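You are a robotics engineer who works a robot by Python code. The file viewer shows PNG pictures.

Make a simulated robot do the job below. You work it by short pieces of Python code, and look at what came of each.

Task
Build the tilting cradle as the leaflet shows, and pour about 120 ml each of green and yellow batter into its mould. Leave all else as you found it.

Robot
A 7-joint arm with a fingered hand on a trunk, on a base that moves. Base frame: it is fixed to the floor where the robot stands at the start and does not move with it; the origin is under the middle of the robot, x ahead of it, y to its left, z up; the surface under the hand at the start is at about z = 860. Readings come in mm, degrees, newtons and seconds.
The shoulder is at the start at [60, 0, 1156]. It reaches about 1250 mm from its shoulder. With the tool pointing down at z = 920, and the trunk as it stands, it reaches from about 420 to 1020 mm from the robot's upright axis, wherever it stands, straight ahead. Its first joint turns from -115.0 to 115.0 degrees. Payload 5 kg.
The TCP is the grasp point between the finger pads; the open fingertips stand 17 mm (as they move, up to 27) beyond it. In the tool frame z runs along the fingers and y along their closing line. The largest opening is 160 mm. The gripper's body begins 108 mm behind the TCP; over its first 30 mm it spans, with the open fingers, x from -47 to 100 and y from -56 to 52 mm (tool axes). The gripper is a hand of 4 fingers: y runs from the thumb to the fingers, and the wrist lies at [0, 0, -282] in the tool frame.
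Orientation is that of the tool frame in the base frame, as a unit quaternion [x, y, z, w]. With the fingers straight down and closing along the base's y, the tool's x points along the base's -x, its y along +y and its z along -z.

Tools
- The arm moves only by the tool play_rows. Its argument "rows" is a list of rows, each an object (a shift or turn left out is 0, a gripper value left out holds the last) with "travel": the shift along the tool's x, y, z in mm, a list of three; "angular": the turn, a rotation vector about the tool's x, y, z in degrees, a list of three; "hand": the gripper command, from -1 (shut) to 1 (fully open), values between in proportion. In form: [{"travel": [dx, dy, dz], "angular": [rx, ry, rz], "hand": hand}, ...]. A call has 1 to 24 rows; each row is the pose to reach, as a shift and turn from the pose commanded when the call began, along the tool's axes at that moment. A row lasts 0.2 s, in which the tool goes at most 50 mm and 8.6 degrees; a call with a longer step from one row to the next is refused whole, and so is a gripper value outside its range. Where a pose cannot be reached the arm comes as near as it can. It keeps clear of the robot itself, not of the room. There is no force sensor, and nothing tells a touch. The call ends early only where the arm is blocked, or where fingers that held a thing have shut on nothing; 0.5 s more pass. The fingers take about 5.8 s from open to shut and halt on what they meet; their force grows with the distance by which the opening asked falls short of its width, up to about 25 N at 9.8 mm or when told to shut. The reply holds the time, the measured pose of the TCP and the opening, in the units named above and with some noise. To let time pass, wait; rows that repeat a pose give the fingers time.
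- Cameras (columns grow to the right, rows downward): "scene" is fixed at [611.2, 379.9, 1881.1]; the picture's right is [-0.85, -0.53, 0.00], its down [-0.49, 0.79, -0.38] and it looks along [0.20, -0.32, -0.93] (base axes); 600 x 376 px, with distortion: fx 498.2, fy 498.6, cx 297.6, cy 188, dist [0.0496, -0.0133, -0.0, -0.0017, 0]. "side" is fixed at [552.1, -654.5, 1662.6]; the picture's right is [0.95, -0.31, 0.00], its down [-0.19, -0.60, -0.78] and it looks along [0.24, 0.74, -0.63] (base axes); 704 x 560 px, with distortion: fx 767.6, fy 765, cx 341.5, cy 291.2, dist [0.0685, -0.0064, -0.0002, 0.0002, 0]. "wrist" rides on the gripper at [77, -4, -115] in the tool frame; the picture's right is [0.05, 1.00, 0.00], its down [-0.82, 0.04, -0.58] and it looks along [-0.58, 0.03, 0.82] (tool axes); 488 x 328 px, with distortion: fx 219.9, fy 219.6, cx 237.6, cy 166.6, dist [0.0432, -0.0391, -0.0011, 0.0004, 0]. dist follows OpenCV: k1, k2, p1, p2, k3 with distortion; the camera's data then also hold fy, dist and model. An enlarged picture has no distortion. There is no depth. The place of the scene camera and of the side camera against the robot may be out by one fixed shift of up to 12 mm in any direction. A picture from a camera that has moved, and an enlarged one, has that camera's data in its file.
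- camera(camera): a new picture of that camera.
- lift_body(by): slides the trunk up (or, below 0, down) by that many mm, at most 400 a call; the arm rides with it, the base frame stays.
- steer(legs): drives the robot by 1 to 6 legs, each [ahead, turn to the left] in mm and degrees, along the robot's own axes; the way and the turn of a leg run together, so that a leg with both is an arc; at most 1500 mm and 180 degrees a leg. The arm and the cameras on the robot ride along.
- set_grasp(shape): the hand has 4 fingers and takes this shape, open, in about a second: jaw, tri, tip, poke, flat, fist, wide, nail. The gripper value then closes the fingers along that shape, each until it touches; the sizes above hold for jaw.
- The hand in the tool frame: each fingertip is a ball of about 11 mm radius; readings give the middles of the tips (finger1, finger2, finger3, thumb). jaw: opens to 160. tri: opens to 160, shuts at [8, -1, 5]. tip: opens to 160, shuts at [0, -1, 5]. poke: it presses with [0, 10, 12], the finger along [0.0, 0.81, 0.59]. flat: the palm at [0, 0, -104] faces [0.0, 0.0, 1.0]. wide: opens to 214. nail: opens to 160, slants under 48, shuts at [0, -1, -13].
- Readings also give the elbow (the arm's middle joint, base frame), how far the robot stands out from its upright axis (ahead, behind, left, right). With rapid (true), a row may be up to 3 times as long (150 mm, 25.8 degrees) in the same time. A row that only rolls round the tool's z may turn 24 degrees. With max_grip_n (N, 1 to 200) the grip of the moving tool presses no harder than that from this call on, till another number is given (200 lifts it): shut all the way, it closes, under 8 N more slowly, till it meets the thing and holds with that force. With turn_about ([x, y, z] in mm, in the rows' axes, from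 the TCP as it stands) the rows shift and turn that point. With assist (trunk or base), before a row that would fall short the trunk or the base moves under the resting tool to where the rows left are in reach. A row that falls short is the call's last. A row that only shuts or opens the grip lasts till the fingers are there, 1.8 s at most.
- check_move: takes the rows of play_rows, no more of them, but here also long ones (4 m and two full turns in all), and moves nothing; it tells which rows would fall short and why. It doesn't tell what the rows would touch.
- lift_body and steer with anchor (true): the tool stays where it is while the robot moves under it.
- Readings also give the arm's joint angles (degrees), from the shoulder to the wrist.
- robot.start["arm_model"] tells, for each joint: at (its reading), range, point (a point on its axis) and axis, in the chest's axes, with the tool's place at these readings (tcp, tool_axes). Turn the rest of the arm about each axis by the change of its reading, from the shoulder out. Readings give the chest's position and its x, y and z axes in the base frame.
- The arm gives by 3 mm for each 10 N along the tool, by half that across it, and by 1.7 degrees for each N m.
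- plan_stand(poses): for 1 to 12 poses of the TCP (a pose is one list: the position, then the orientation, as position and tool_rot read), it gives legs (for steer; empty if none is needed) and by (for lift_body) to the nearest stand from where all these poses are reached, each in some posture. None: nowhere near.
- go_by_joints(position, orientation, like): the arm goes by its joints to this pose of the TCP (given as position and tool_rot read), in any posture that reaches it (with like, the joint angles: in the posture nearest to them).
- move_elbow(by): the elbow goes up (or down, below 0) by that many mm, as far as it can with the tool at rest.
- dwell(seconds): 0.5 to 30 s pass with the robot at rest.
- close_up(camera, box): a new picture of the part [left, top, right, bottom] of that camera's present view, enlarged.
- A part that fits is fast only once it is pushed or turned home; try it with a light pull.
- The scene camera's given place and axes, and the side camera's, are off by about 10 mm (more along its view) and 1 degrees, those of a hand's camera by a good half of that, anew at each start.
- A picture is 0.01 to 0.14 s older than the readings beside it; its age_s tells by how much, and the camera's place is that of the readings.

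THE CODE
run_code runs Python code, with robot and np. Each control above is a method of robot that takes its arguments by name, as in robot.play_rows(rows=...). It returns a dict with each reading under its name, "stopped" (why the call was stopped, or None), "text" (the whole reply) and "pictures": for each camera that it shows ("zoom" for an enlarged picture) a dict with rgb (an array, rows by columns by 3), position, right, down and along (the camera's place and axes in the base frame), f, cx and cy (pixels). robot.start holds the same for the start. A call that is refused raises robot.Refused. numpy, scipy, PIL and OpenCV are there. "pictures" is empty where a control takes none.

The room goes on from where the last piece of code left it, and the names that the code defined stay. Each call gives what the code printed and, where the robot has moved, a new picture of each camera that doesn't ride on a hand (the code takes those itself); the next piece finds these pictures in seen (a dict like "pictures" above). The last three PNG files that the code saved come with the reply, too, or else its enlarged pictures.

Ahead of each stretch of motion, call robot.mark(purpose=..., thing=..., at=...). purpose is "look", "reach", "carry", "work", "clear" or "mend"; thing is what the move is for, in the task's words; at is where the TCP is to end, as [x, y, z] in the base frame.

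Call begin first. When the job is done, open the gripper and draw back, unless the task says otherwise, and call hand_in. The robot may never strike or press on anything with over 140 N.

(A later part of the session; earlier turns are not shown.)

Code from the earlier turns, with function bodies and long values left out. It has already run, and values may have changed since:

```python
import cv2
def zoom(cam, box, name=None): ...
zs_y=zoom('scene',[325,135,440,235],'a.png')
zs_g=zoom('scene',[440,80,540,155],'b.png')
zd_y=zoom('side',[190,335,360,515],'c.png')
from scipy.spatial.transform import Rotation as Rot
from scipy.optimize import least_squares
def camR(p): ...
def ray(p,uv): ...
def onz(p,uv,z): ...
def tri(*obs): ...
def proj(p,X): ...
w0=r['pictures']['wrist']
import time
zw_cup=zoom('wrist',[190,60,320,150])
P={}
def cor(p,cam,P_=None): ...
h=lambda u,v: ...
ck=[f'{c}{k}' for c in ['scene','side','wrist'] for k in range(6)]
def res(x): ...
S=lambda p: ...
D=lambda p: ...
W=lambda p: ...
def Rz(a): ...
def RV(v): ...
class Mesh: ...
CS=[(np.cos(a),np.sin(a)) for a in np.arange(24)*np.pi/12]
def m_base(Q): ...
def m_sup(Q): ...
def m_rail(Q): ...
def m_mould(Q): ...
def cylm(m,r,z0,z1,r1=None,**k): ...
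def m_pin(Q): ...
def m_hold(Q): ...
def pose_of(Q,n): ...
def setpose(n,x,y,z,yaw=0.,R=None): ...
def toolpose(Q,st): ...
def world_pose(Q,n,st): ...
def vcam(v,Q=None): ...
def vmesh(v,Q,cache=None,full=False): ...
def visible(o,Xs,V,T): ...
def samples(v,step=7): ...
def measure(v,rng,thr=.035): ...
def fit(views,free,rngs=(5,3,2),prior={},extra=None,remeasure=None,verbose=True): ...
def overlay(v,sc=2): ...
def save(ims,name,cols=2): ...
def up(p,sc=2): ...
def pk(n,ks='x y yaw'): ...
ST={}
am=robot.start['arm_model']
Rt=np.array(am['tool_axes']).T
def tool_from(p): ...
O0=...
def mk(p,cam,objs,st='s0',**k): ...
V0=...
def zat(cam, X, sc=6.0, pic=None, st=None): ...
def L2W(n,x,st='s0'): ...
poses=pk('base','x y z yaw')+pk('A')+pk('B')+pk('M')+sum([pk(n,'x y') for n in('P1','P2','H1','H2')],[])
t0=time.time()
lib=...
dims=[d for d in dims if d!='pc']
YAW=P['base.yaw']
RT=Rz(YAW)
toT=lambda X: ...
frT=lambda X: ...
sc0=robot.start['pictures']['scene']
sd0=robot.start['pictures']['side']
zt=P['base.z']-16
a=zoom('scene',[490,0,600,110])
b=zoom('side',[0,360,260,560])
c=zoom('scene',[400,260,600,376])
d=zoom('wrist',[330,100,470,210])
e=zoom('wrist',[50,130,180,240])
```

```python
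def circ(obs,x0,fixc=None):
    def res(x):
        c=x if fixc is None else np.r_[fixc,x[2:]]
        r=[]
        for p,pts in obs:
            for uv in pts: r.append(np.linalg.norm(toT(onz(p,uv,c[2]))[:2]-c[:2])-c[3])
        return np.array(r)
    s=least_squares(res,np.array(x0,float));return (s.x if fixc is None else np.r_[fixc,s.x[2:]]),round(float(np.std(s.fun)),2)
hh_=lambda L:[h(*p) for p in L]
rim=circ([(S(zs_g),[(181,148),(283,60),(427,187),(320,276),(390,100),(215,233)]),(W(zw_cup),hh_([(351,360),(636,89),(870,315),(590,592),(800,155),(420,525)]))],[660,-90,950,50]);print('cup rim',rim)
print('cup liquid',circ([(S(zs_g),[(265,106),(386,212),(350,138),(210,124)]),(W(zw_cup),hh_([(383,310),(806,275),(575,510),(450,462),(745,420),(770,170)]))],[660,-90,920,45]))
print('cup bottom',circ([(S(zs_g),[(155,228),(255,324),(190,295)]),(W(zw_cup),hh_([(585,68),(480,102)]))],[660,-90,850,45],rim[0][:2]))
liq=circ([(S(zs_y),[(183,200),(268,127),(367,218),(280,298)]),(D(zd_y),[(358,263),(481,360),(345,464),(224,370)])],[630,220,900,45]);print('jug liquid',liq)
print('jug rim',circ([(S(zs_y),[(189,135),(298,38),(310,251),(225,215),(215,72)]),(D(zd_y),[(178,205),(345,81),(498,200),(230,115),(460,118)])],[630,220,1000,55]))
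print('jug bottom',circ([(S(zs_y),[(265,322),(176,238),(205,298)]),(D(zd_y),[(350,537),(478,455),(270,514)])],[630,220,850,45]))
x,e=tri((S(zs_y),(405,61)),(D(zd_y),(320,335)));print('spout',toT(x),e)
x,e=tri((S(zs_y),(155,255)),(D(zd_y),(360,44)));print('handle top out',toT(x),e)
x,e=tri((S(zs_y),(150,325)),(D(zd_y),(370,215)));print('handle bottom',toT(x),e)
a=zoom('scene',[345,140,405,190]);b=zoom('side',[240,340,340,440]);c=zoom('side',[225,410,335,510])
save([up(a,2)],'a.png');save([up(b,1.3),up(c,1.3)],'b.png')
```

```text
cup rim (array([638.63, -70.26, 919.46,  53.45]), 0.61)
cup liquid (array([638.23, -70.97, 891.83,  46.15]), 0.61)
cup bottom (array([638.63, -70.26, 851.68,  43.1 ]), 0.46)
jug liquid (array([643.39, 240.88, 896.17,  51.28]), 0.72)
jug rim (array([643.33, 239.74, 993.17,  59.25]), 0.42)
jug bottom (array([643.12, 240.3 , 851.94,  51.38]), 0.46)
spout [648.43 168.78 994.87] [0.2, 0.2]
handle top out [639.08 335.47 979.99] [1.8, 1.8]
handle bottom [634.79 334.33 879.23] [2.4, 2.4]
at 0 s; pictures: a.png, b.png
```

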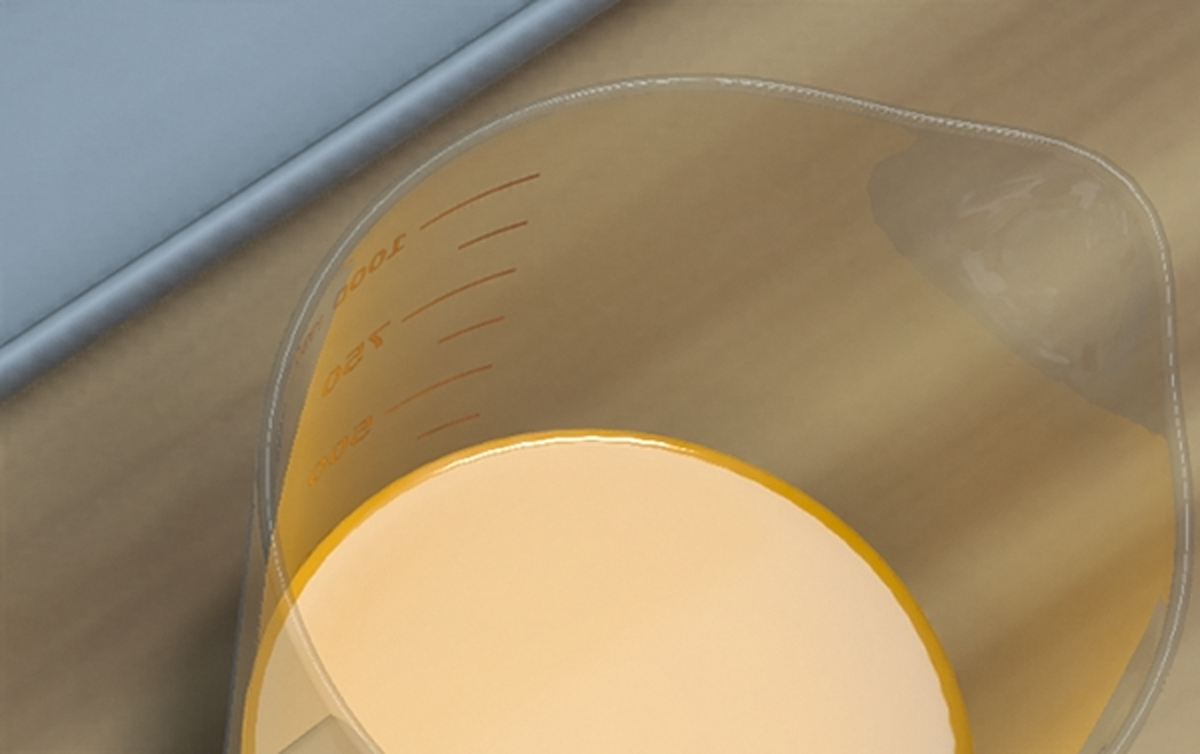

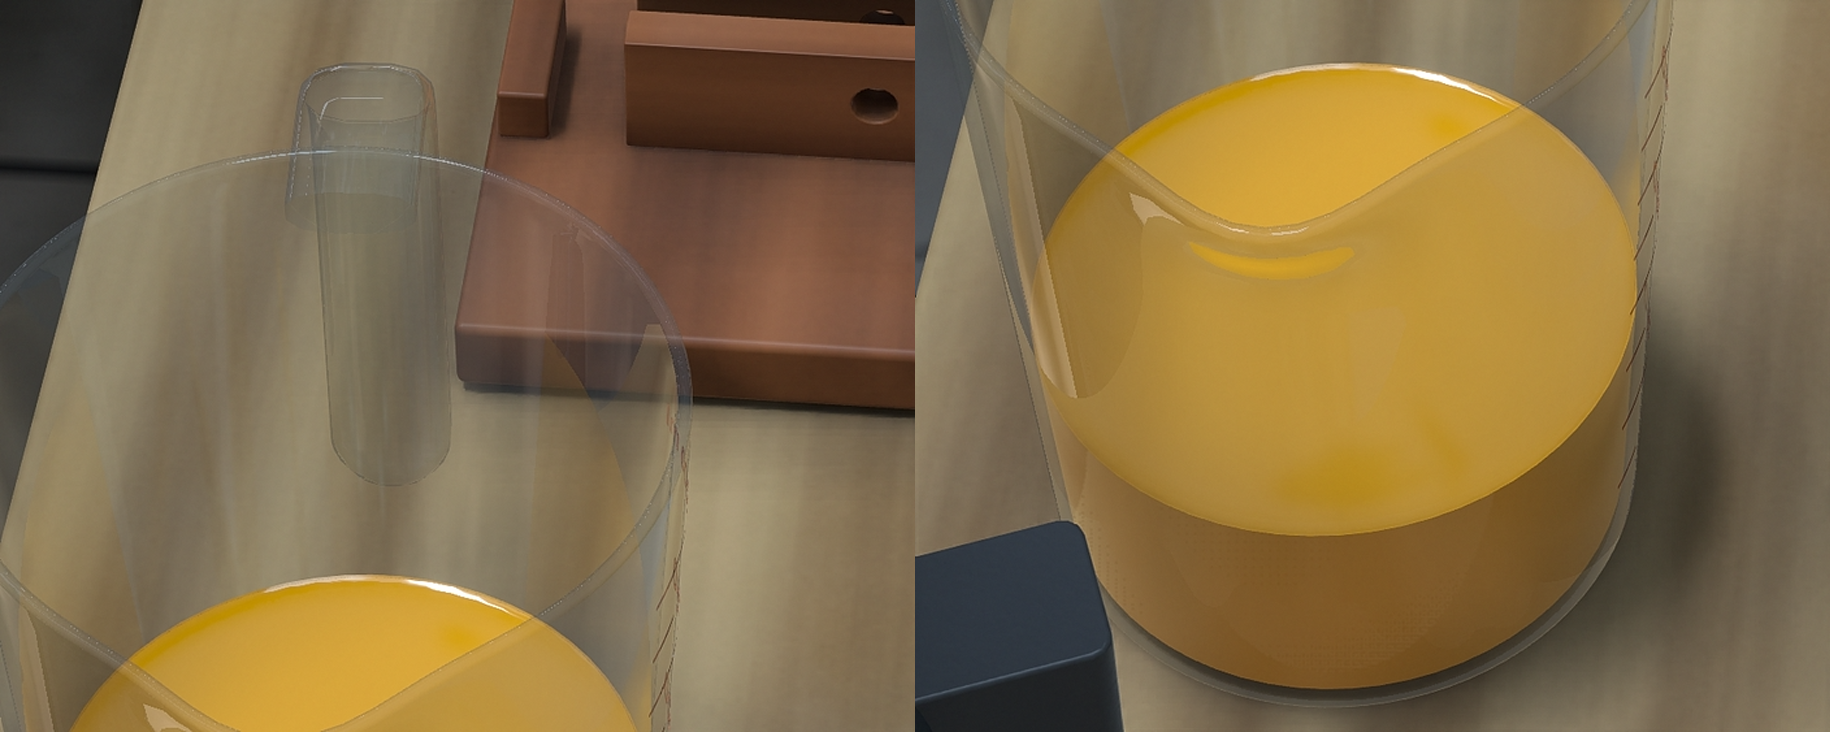

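```python
q0=np.array(am['at']);QR=np.array(am['range']);PT=np.array(am['point']);AX=np.array(am['axis']);AX/=np.linalg.norm(AX,axis=1)[:,None]
def fk(q):
    R=np.eye(3);t=np.zeros(3);pts=[]
    for i in range(7):
        pts.append(R@PT[i]+t);Ri=RV(AX[i]*(q[i]-q0[i]));t=R@(PT[i]-Ri@PT[i])+t;R=R@Ri
    return R@Rt,R@np.array(am['tcp'])+t,pts
def ik(R,t,stand,qi,j3=0,zc=1156):
    Rc=Rz(stand[2]);tc=np.array([stand[0],stand[1],zc]);R=Rc.T@R;t=Rc.T@(t-tc)
    def res(q):
        a,b,_=fk(q);return np.r_[b-t,Rot.from_matrix(a.T@R).as_rotvec()*300,(q[2]-j3)*.3]
    s=least_squares(res,qi);return s.x,np.linalg.norm(s.fun[:6])
def OR(yaw,lean=0.):
    # table-frame yaw of tool x with fingers down; lean>0 swings the fingertips toward tool +x
    return RT@Rz(yaw)@np.diag([1.,-1,-1])@RV([0,lean,0])
print(np.linalg.norm(PT[3]-PT[1]),np.linalg.norm(PT[5]-PT[3]))
keys=[('A pick',[850,211,895],OR(90),0),('place far',[746,595,908],OR(180),-50),('B pick',[950,265,895],OR(270),-160),('place near',[746,455,908],OR(180),-60),
('P1 pick',[830,48,905],OR(-5,62),90),('P2 pick',[830,-42,905],OR(-30,62),90),('pin near',[720,400,881],OR(270,-28),-150),('pin far',[720,670,881],OR(90,-28),50),
('mould',[970,-2,905],OR(90),0),('mould place',[715,525,965],RT@RV([0,-10,0])@RT.T@OR(90),30),('cup',[638,-70,895],OR(90,30),-20),('jug',[643,240,950],OR(270,45),-150),('jug',[643,240,950],OR(90,-45),0)]
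def arc(d,a):
    ch=d*np.sinc(a/360);return [ch*np.cos(np.radians(a/2)),ch*np.sin(np.radians(a/2)),a]
np.set_printoptions(precision=1, suppress=True)
for st in [arc(180,32)]:
    print(st,toT([st[0],st[1],0]))
    for n,t,R,j7 in keys:
        print(n,*[ik(R,frT(t),st,np.array([40,30,j3,90,0,55,j7]),j3)[0] for j3 in(-20,0,25)])
print(robot.plan_stand(poses=[list(frT(t))+list(Rot.from_matrix(R).as_quat()) for n,t,R,_ in keys[:12]])['text'])
```

```text
501.04480837545856 462.79916810642607
[np.float64(170.78702244322793), np.float64(48.972390633081574), 32] [137.5 112.5   0. ]
A pick [ 36.4  42.2 -20.  100.6  20.5  40.9 -12.1] [ 51.1  40.5  -0.  100.6  -0.   39.    4.2] [ 69.4  43.2  25.  100.6 -25.6  42.   24.3]
place far [  4.3  44.4 -20.   93.7  19.6  45.4 -67.7] [ 18.3  42.7  -0.   93.7   0.   43.6 -53. ] [ 35.5  45.4  25.   93.7 -24.5  46.4 -34.7]
B pick [  35.4   51.4  -20.    81.2   20.1   50.9 -185.9] [  47.7   49.7   -0.    81.2   -0.    49.1 -172.4] [  63.1   52.4   25.    81.2  -25.2   52.  -155.8]
place near [ 12.9  38.3 -20.  106.3  19.7  38.9 -79.2] [ 28.2  36.6   0.  106.3   0.   37.1 -63. ] [ 47.3  39.2  25.  106.3 -24.6  39.9 -42.7]
P1 pick [ 49.4  44.4 -20.  136.5 -10.8 -62.9 105.6] [ 67.9  42.2   0.  136.5  -7.7 -60.7  90.2] [ 91.1  45.8  25.  136.5  -2.9 -59.   70. ]
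P2 pick [ 47.2  45.  -20.  132.7  16.6 -53.3 103.9] [ 65.4  42.8   0.  132.7  20.8 -57.7  88.2] [ 88.1  46.3  25.  132.7  23.6 -64.4  69.8]
pin near [  27.8   38.1  -20.   119.5   70.4   42.5 -229.5] [  44.4   36.4    0.   119.5   58.7   32.6 -221.9] [  65.    39.2   25.   119.5   33.1   22.6 -201. ]
pin far [ -4.8  60.8 -20.   68.2  -1.5  73.7  47.4] [  5.8  59.2   0.   68.2 -18.4  75.4  57.7] [ 19.   61.7  25.   68.2 -38.5  81.5  69.1]
mould [ 55.3  53.7 -20.   74.8  19.7  54.9 -23.8] [ 66.9  52.1   0.   74.8  -0.   53.1 -11.6] [ 81.2  54.7  25.   74.8 -24.6  55.9   3.6]
mould place [  3.1  31.1 -20.  110.4   8.3  32.1  28.9] [ 19.   29.7   0.  110.4 -11.1  32.3  45.3] [ 38.7  32.   25.  110.4 -33.1  36.5  63.5]
cup [ 77.9  39.6 -20.  113.8  42.1  58.5 -72.7] [ 93.9  37.8   0.  113.8  29.7  52.1 -61.9] [113.9  40.6  25.  113.9  10.6  47.3 -44.9]
jug [   8.1   35.3  -20.   121.3  -34.2   54.3 -124.2] [  24.8   33.6    0.   121.3  -44.3   60.8 -114.8] [  45.6   36.3   25.   121.3  -54.5   70.7 -105.5]
jug [  8.1  35.3 -20.  121.3 -34.2  54.3  55.8] [ 24.8  33.6   0.  121.3 -44.3  60.8  65.2] [ 45.6  36.3  25.  121.3 -54.5  70.7  74.5]
legs: [[0.0, 18.4], [237.2, 0.0], [0.0, -18.4]]
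by: 0.0
at 0 s; pictures: scene, side
```

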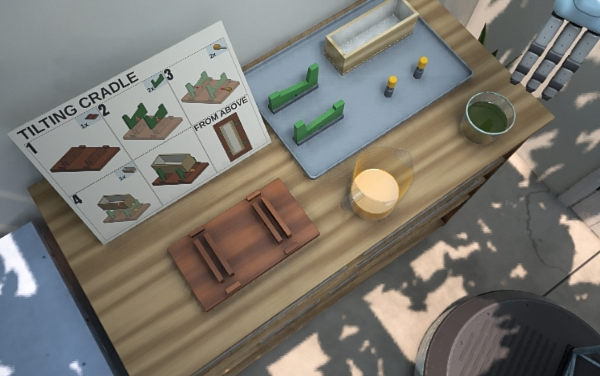

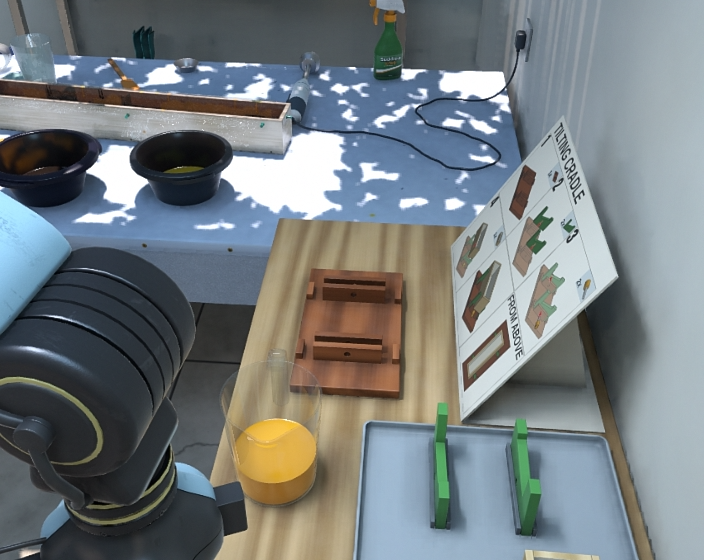

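```python
LOG=[]
def rd(r): return Rot.from_quat(r['tool_rot']).as_matrix(),np.array(r['position'],float)
def show(r):
    R,t=rd(r)
    print('t',r['t'],'stopped',r['stopped'],'T',toT(t),'err',toT(t-cmd[1]),np.round(toT(np.degrees(Rot.from_matrix(R@cmd[0].T).as_rotvec())),2).tolist(),'w',r['gripper_width'],'q',r['joint angles'],'tips',r['fingertips'])
robot.mark(purpose='reach',thing='first green support',at=list(map(float,frT([850,211,900]))))
r=robot.steer(legs=[[185,31]])
cmd=list(rd(r));print(r['text']);show(r);last=r
w=robot.camera(camera='wrist')['pictures']['wrist'];ST['s1']=tool_from(w);print(toT(ST['s1'][1]))
save(up(w),'a.png')
```

```text
t: 2.4
position: [815.0, 0.1, 1122.7]
tool_rot: [-0.267, 0.964, 0.0, 0.0]
gripper_width: 159.9
shape: jaw
fingertips: [[29.9, 90.0, 5.8], [-0.1, 89.5, 6.4], [-30.4, 89.7, 5.6], [0.5, -92.1, 4.1]]
joint angles: [60.7, 17.9, 26.6, 107.1, -9.4, 57.1, -120.1]
elbow: [405.6, 3.2, 1621.2]
trunk travel left (down, up): [-511.0, 479.0]
robot x, y, heading: [180.3, 49.4, 30.8]
stands out: [587.0, 310.0, 350.0, 477.0]
chest position: [177.6, 48.5, 1155.0]
chest axes: [[0.8581, 0.5135, 0.0001], [-0.5135, 0.8581, 0.0001], [0.0, -0.0002, 1.0]]
t 2.4 stopped None T [ 748.6  322.2 1122.7] err [0. 0. 0.] [0.0, 0.0, 0.0] w 159.9 q [60.7, 17.9, 26.6, 107.1, -9.4, 57.1, -120.1] tips [[29.9, 90.0, 5.8], [-0.1, 89.5, 6.4], [-30.4, 89.7, 5.6], [0.5, -92.1, 4.1]]
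[ 749.7  322.6 1123.5]
at 2 s; pictures: scene, side, a.png
```

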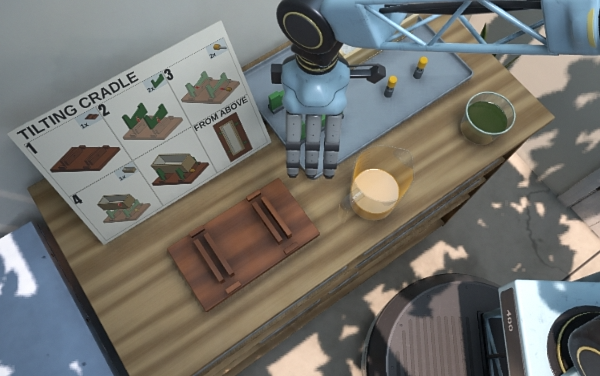

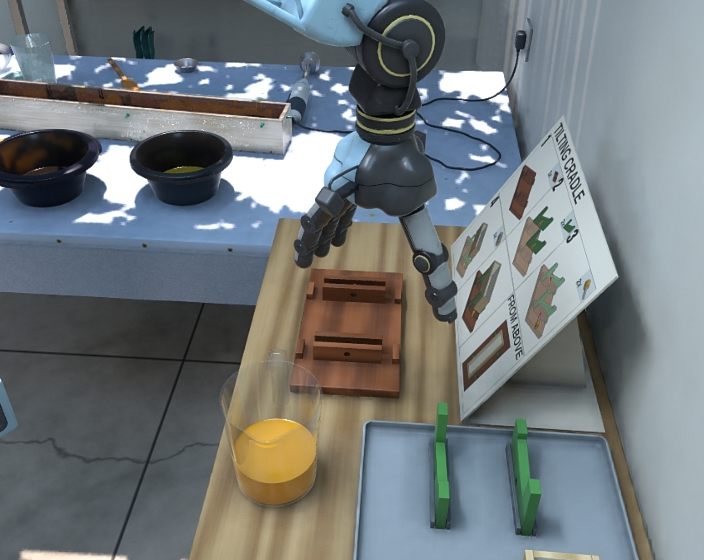

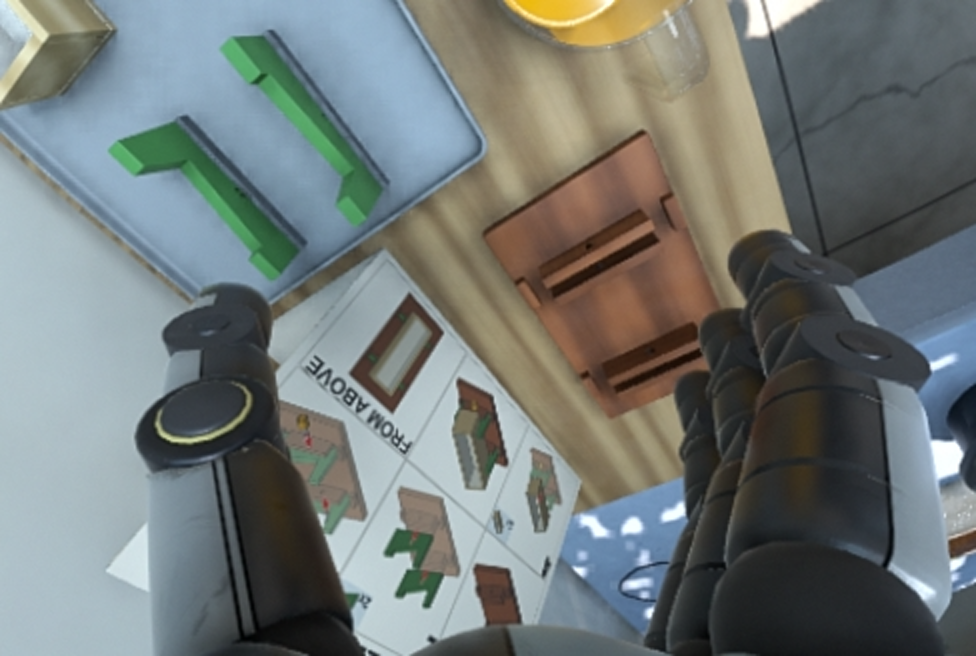

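```python
def darkmask(p,thr=75):
    a=p['rgb'].astype(int);m=((a.max(2)-a.min(2))<22)&(a.max(2)<thr)
    m=cv2.morphologyEx(m.astype(np.uint8),cv2.MORPH_OPEN,np.ones((21,21),np.uint8));return cv2.dilate(m,np.ones((13,13),np.uint8))>0
np.set_printoptions(precision=2, suppress=True)
V1=[mk(zoom('wrist',[20,5,220,145]),'wrist',O0,'s1'),mk(zoom('wrist',[200,60,400,215]),'wrist',O0[:1],'s1')]
V1[1]['mask']=darkmask(V1[1]['p'])
sk=lambda st:[f'{st}:{k}' for k in range(6)]
def wide(st,a=6,b=1): return {k:(0,a if i<3 else b) for i,k in enumerate(sk(st))}
pre=[overlay(v,1.5) for v in V1]
fit(V1,sk('s1'),rngs=(14,10,6,3),prior=wide('s1'))
VA=V0+V1;sts=['s0','s1']
fit(VA,dims+poses+ck+sum([sk(s_) for s_ in sts],[]),rngs=(2,2,2))
save(pre+[overlay(v,1.5) for v in V1],'a.png')
h1=zoom('side',[280,90,480,330]);h2=zoom('scene',[260,40,400,185])
save([up(h1,1.3),up(h2,1.6)],'b.png')
```

```text
views [(189, 1.53), (243, 0.28)]
s1:0=4.09(1.39); s1:1=-5.07(0.75); s1:2=-0.32(0.70); s1:3=0.38(0.13); s1:4=0.90(0.31); s1:5=0.59(0.08)
views [(473, 0.19), (869, 0.31), (411, 0.12), (768, 0.2), (401, 0.12), (242, 0.17), (520, 0.18), (622, 0.24), (457, 0.17), (784, 0.26), (469, 0.3), (665, 0.34), (524, 0.11), (388, 0.1), (138, 1.35), (230, 0.29)]
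bW=156.19(0.50); bL=280.87(0.90); bT=17.73(0.17); bs=70.48(0.23); wl=50.18(0.17); wg=13.07(0.08); wo=16.51(0.07); wh=27.91(0.11); se=66.23(0.22); so=76.32(0.25); sl=15.87(0.11); sh=11.56(0.13); hr=4.84(0.10); hh=14.85(0.15); sL=130.11(0.44); sH=80.28(0.36); sh2=59.69(0.30); sT=11.87(0.07); x1=45.19(0.26); x2=37.62(0.31); z2=35.58(0.34); x3=-40.25(0.29); z3=49.21(0.32); x4=-41.33(0.24); shx=0.02(0.21); shr=5.09(0.19); shh=14.30(0.36); rl=65.03(0.26); ri=7.22(0.08); ro=11.74(0.07); rh=13.15(0.18); mW=76.12(0.30); mL=220.61(0.69); mH=69.47(0.28); mw=7.64(0.14); mw2=7.66(0.23); mf=7.58(0.48); pR=9.43(0.08); pH=24.08(0.34); pr=4.05(0.34); oR=9.90(0.10); oH=24.76(0.34); or=5.72(0.13); ztray=853.75(3.09); zpin=893.26(3.03); base.x=867.74(2.29); base.y=200.73(2.11); base.z=866.77(3.07); base.yaw=-23.25(0.15); A.x=874.43(2.33); A.y=-115.10(2.17); A.yaw=66.74(0.16); B.x=966.82(2.56); B.y=-154.63(2.37); B.yaw=-113.29(0.16); M.x=889.79(2.61); M.y=-384.13(2.55); M.yaw=-23.27(0.16); P1.x=780.46(2.28); P1.y=-282.88(2.22); P2.x=744.65(2.32); P2.y=-365.97(2.30); H1.x=780.36(2.28); H1.y=-282.68(2.22); H2.x=744.56(2.32); H2.y=-365.77(2.31); scene0=-20.42(2.39); scene1=-10.97(2.41); scene2=2.36(3.41); scene3=-0.96(0.07); scene4=0.50(0.09); scene5=-0.13(0.14); side0=5.68(2.68); side1=12.04(2.53); side2=9.06(3.45); side3=0.96(0.03); side4=0.77(0.12); side5=0.24(0.10); wrist0=0.48(2.00); wrist1=-3.37(2.13); wrist2=-6.88(2.68); wrist3=0.21(0.11); wrist4=-0.21(0.14); wrist5=0.48(0.14); s0:0=-0.19(0.59); s0:1=0.14(0.59); s0:2=0.27(0.53); s0:3=-0.02(0.09); s0:4=0.01(0.09); s0:5=-0.11(0.08); s1:0=0.06(0.58); s1:1=-0.12(0.59); s1:2=-0.22(0.53); s1:3=0.02(0.09); s1:4=0.01(0.09); s1:5=0.07(0.08)
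at 2 s; pictures: a.png, b.png
```

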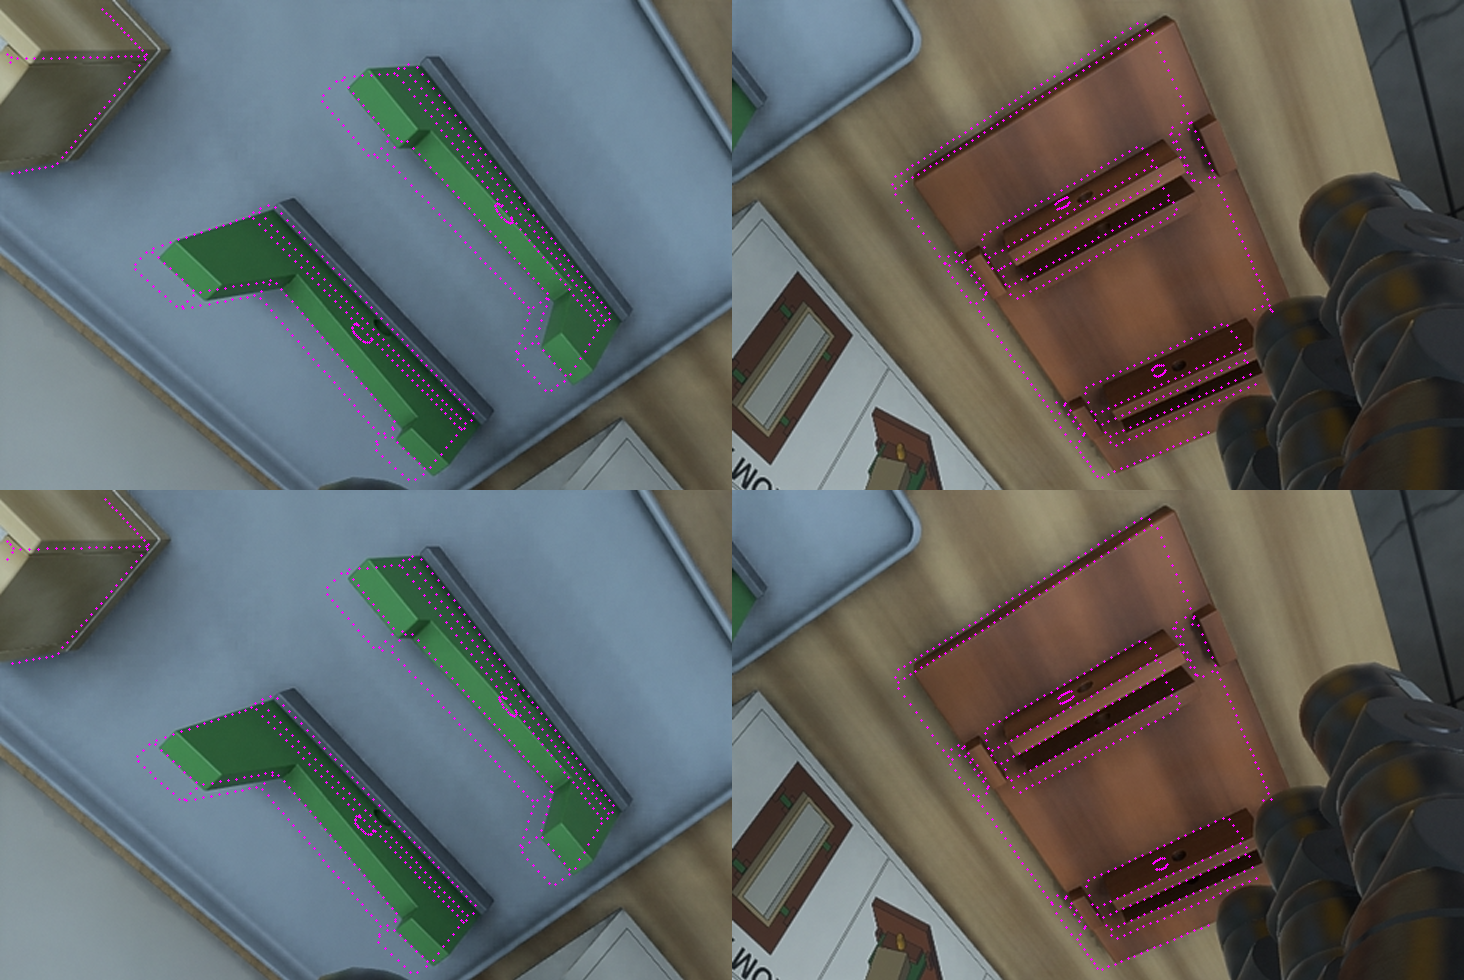

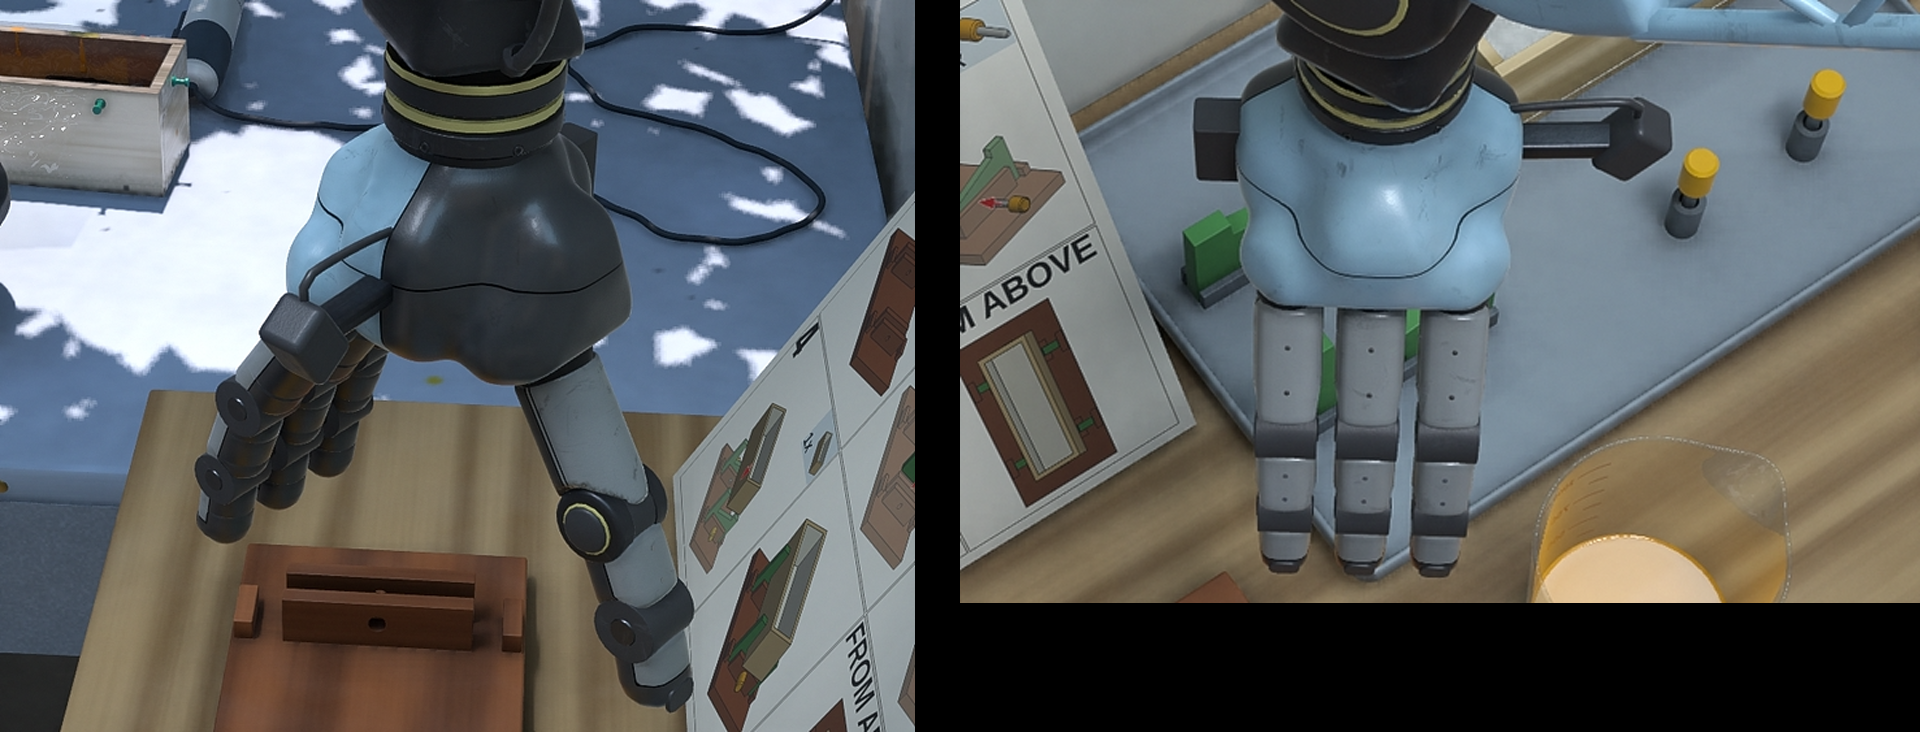

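```python
def seed(pts,free,sg=None):
    for k in free: P.setdefault(k,0.)
    x0=np.array([P[k] for k in free],float)
    def res(x):
        Q=dict(P);Q.update(zip(free,x));r=[]
        for v,n,xl,uv in pts:
            R,t=world_pose(Q,n,v['st']);r+=list(proj(vcam(v,Q),R@np.array(xl,float)+t)[0]-uv)
        return np.r_[r,(x-x0)/(20 if sg is None else np.array(sg))]
    s=least_squares(res,x0,diff_step=None);P.update(zip(free,map(float,s.x)));print('seed',s.x,np.abs(s.fun).max())
f15=lambda u,v,ox=0:((u-ox+.5)/1.5-.5,(v+.5)/1.5-.5)
seed([(V1[0],'A',[-65,-6,60],f15(349,88)),(V1[0],'B',[65,6,80],f15(159,257)),(V1[0],'B',[-65,6,60],f15(432,476)),(V1[0],'A',[65,-6,80],f15(578,385)),
(V1[1],'base',[78,-140,0],f15(915,182,732)),(V1[1],'base',[-78,-140,0],f15(1175,22,732))],sk('s1'))
fit(V1,sk('s1'),rngs=(4,3,2),prior=wide('s1',20,5))
GF=lambda:dims+poses+ck+sum([sk(s_) for s_ in sts],[])
for a,b in[(5,1),(2,.4),(1,.2),(.6,.1),(.6,.1)]:
    fit(VA,GF(),rngs=(2,),remeasure=[],prior=wide('s1',a,b),verbose=False)
fit(VA,GF(),rngs=(2,2))
def tipsover(p,cam,st,tips,sc=1.5):
    v=mk(p,cam,[],st);c=vcam(v);R,t=toolpose(P,st);im=up(p,sc)
    for tp in tips:
        X_=R@np.array(tp)+t;d=X_-c['position'];d/=np.linalg.norm(d);e1=np.cross(d,[.3,.5,.8]);e1/=np.linalg.norm(e1);e2=np.cross(d,e1)
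        for x,y in (proj(c,[X_+11*(a*e1+b*e2) for a,b in CS])+.5)*sc-.5: cv2.circle(im,(int(round(x)),int(round(y))),1,(255,0,255),-1)
    return im
tips=[[30,90,6.2],[0,90,6.2],[-30,90,6.2],[0.4,-92.1,4.1]]
save([overlay(v,1.5) for v in V1]+[tipsover(w,'wrist','s1',tips)],'a.png');save([tipsover(h1,'side','s1',tips,1.3),tipsover(h2,'scene','s1',tips)],'b.png')
```

```text
seed [  8.76 -10.49   2.56   0.97  -0.23   0.11] 1.3649814536075269
views [(446, 0.19), (350, 0.24)]
s1:0=9.04(0.58); s1:1=-3.90(0.42); s1:2=1.64(0.24); s1:3=-0.26(0.07); s1:4=-0.02(0.13); s1:5=-0.42(0.03)
views [(474, 0.19), (869, 0.31), (411, 0.11), (765, 0.2), (401, 0.11), (242, 0.17), (520, 0.2), (622, 0.22), (457, 0.17), (785, 0.27), (468, 0.3), (665, 0.34), (525, 0.11), (388, 0.1), (446, 0.17), (349, 0.23)]
bW=155.97(0.49); bL=280.48(0.88); bT=17.69(0.17); bs=70.38(0.22); wl=50.11(0.16); wg=13.05(0.08); wo=16.49(0.06); wh=27.87(0.11); se=66.15(0.21); so=76.22(0.25); sl=15.85(0.10); sh=11.54(0.13); hr=4.81(0.10); hh=14.86(0.15); sL=129.94(0.43); sH=80.01(0.34); sh2=59.51(0.29); sT=11.86(0.07); x1=45.13(0.24); x2=37.49(0.28); z2=35.41(0.32); x3=-40.13(0.28); z3=49.08(0.31); x4=-41.28(0.23); shx=-0.00(0.20); shr=5.09(0.19); shh=14.25(0.35); rl=64.96(0.25); ri=7.21(0.07); ro=11.73(0.06); rh=13.09(0.17); mW=75.99(0.29); mL=220.35(0.68); mH=69.42(0.27); mw=7.63(0.14); mw2=7.69(0.22); mf=7.66(0.48); pR=9.40(0.08); pH=24.09(0.33); pr=4.05(0.33); oR=9.84(0.09); oH=25.07(0.32); or=5.71(0.12); ztray=853.82(3.07); zpin=893.70(3.02); base.x=855.34(2.20); base.y=200.13(2.07); base.z=866.74(3.06); base.yaw=-22.42(0.15); A.x=866.60(2.29); A.y=-115.15(2.15); A.yaw=67.57(0.15); B.x=959.42(2.52); B.y=-153.32(2.35); B.yaw=-112.46(0.15); M.x=885.81(2.59); M.y=-383.48(2.54); M.yaw=-22.45(0.16); P1.x=775.10(2.26); P1.y=-283.62(2.21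); P2.x=740.56(2.31); P2.y=-367.03(2.30); H1.x=775.04(2.26); H1.y=-283.50(2.21); H2.x=740.50(2.31); H2.y=-366.93(2.31); scene0=-5.45(2.25); scene1=-6.29(2.36); scene2=2.19(3.36); scene3=-0.94(0.07); scene4=0.17(0.09); scene5=-0.90(0.14); side0=7.32(2.68); side1=14.96(2.51); side2=6.95(3.43); side3=0.95(0.03); side4=0.12(0.12); side5=-0.28(0.10); wrist0=-2.94(1.97); wrist1=-4.99(2.12); wrist2=-9.57(2.68); wrist3=0.34(0.10); wrist4=-0.10(0.12); wrist5=-0.03(0.13); s0:0=-0.51(0.59); s0:1=0.42(0.59); s0:2=0.04(0.52); s0:3=0.05(0.08); s0:4=0.04(0.08); s0:5=0.06(0.08); s1:0=0.48(0.58); s1:1=-0.36(0.59); s1:2=0.02(0.52); s1:3=-0.03(0.08); s1:4=-0.05(0.09); s1:5=-0.06(0.08)
at 2 s; pictures: a.png, b.png
```

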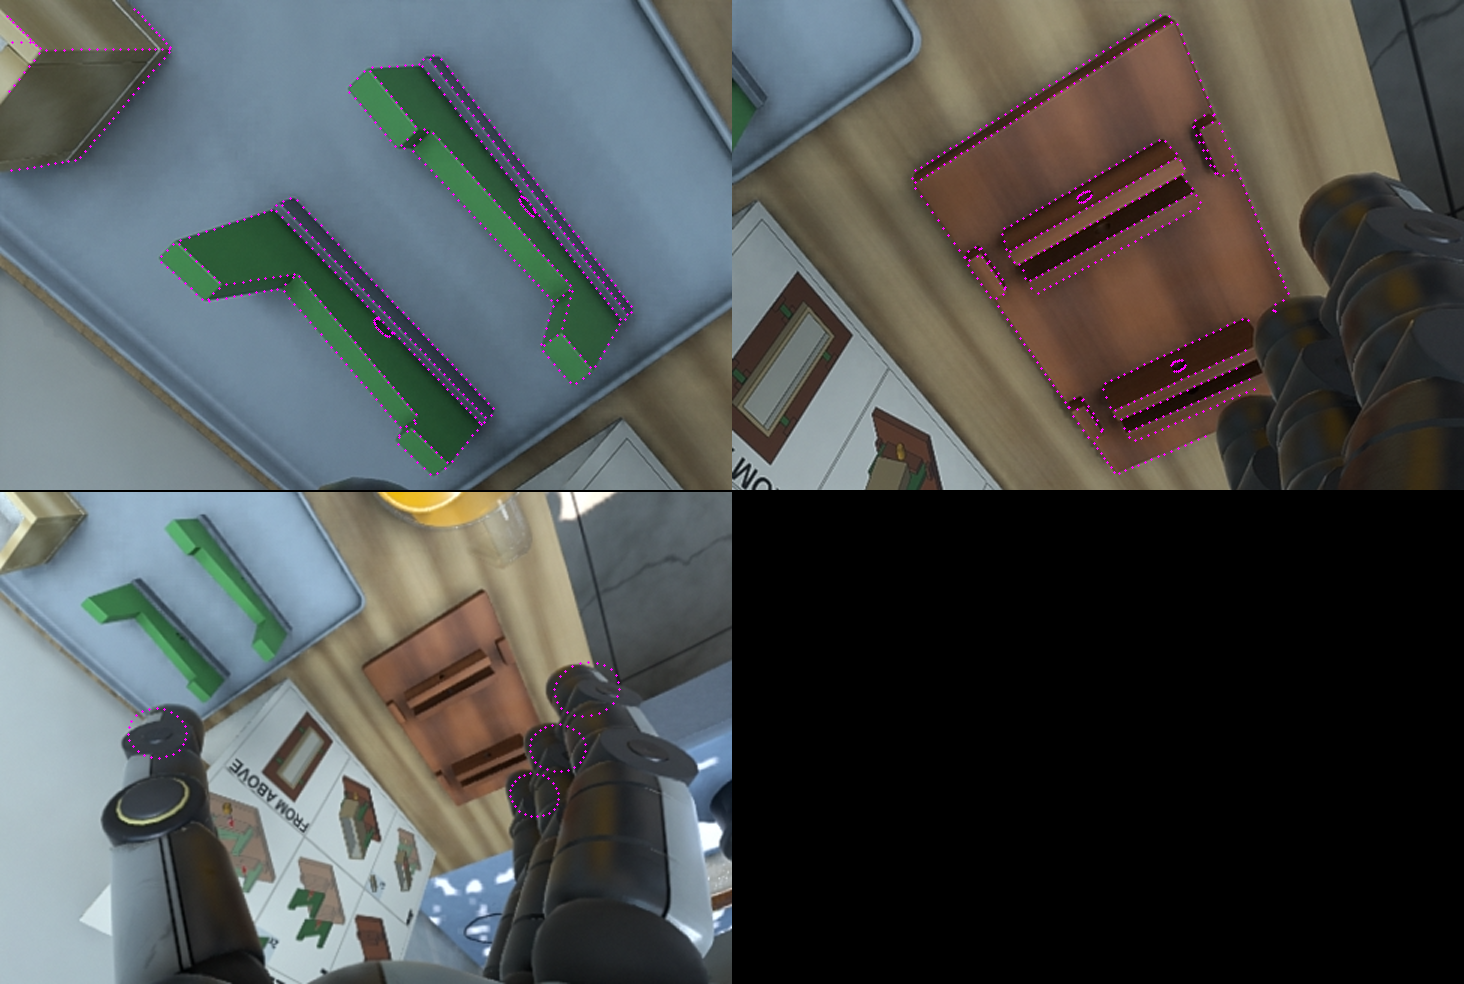

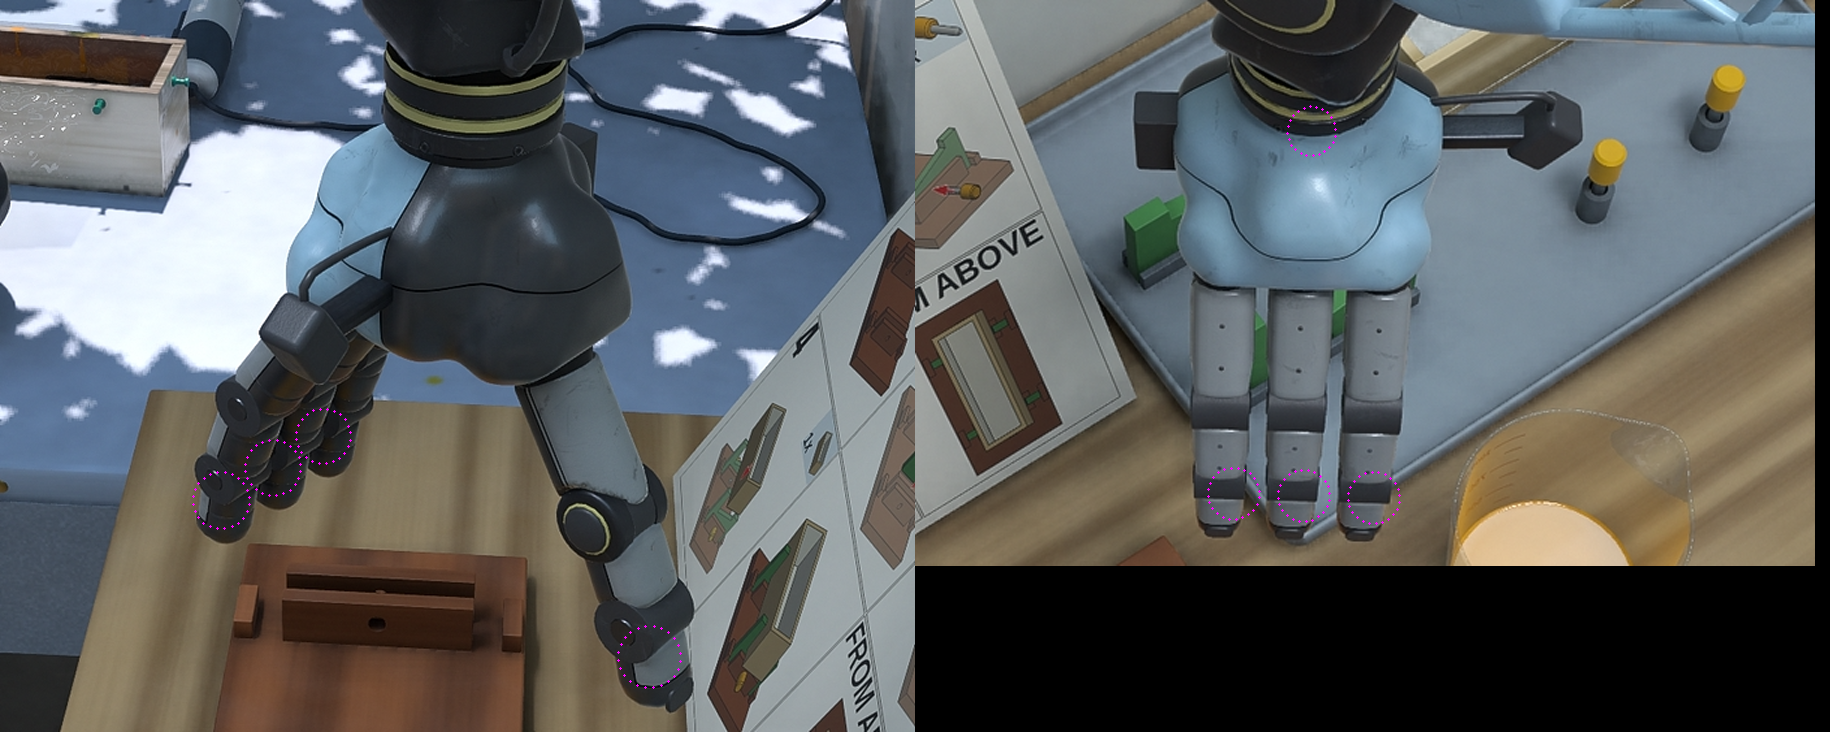

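```python
f1=zoom('side',[265,195,382,288]);f2=zoom('side',[385,255,502,348]);f3=zoom('wrist',[320,105,440,225]);f4=zoom('wrist',[60,125,170,200])
save([up(f1,1),up(f2,1)],'a.png');save([up(f3,2),up(f4,2)],'b.png')
```

```text
at 2 s; pictures: a.png, b.png
```

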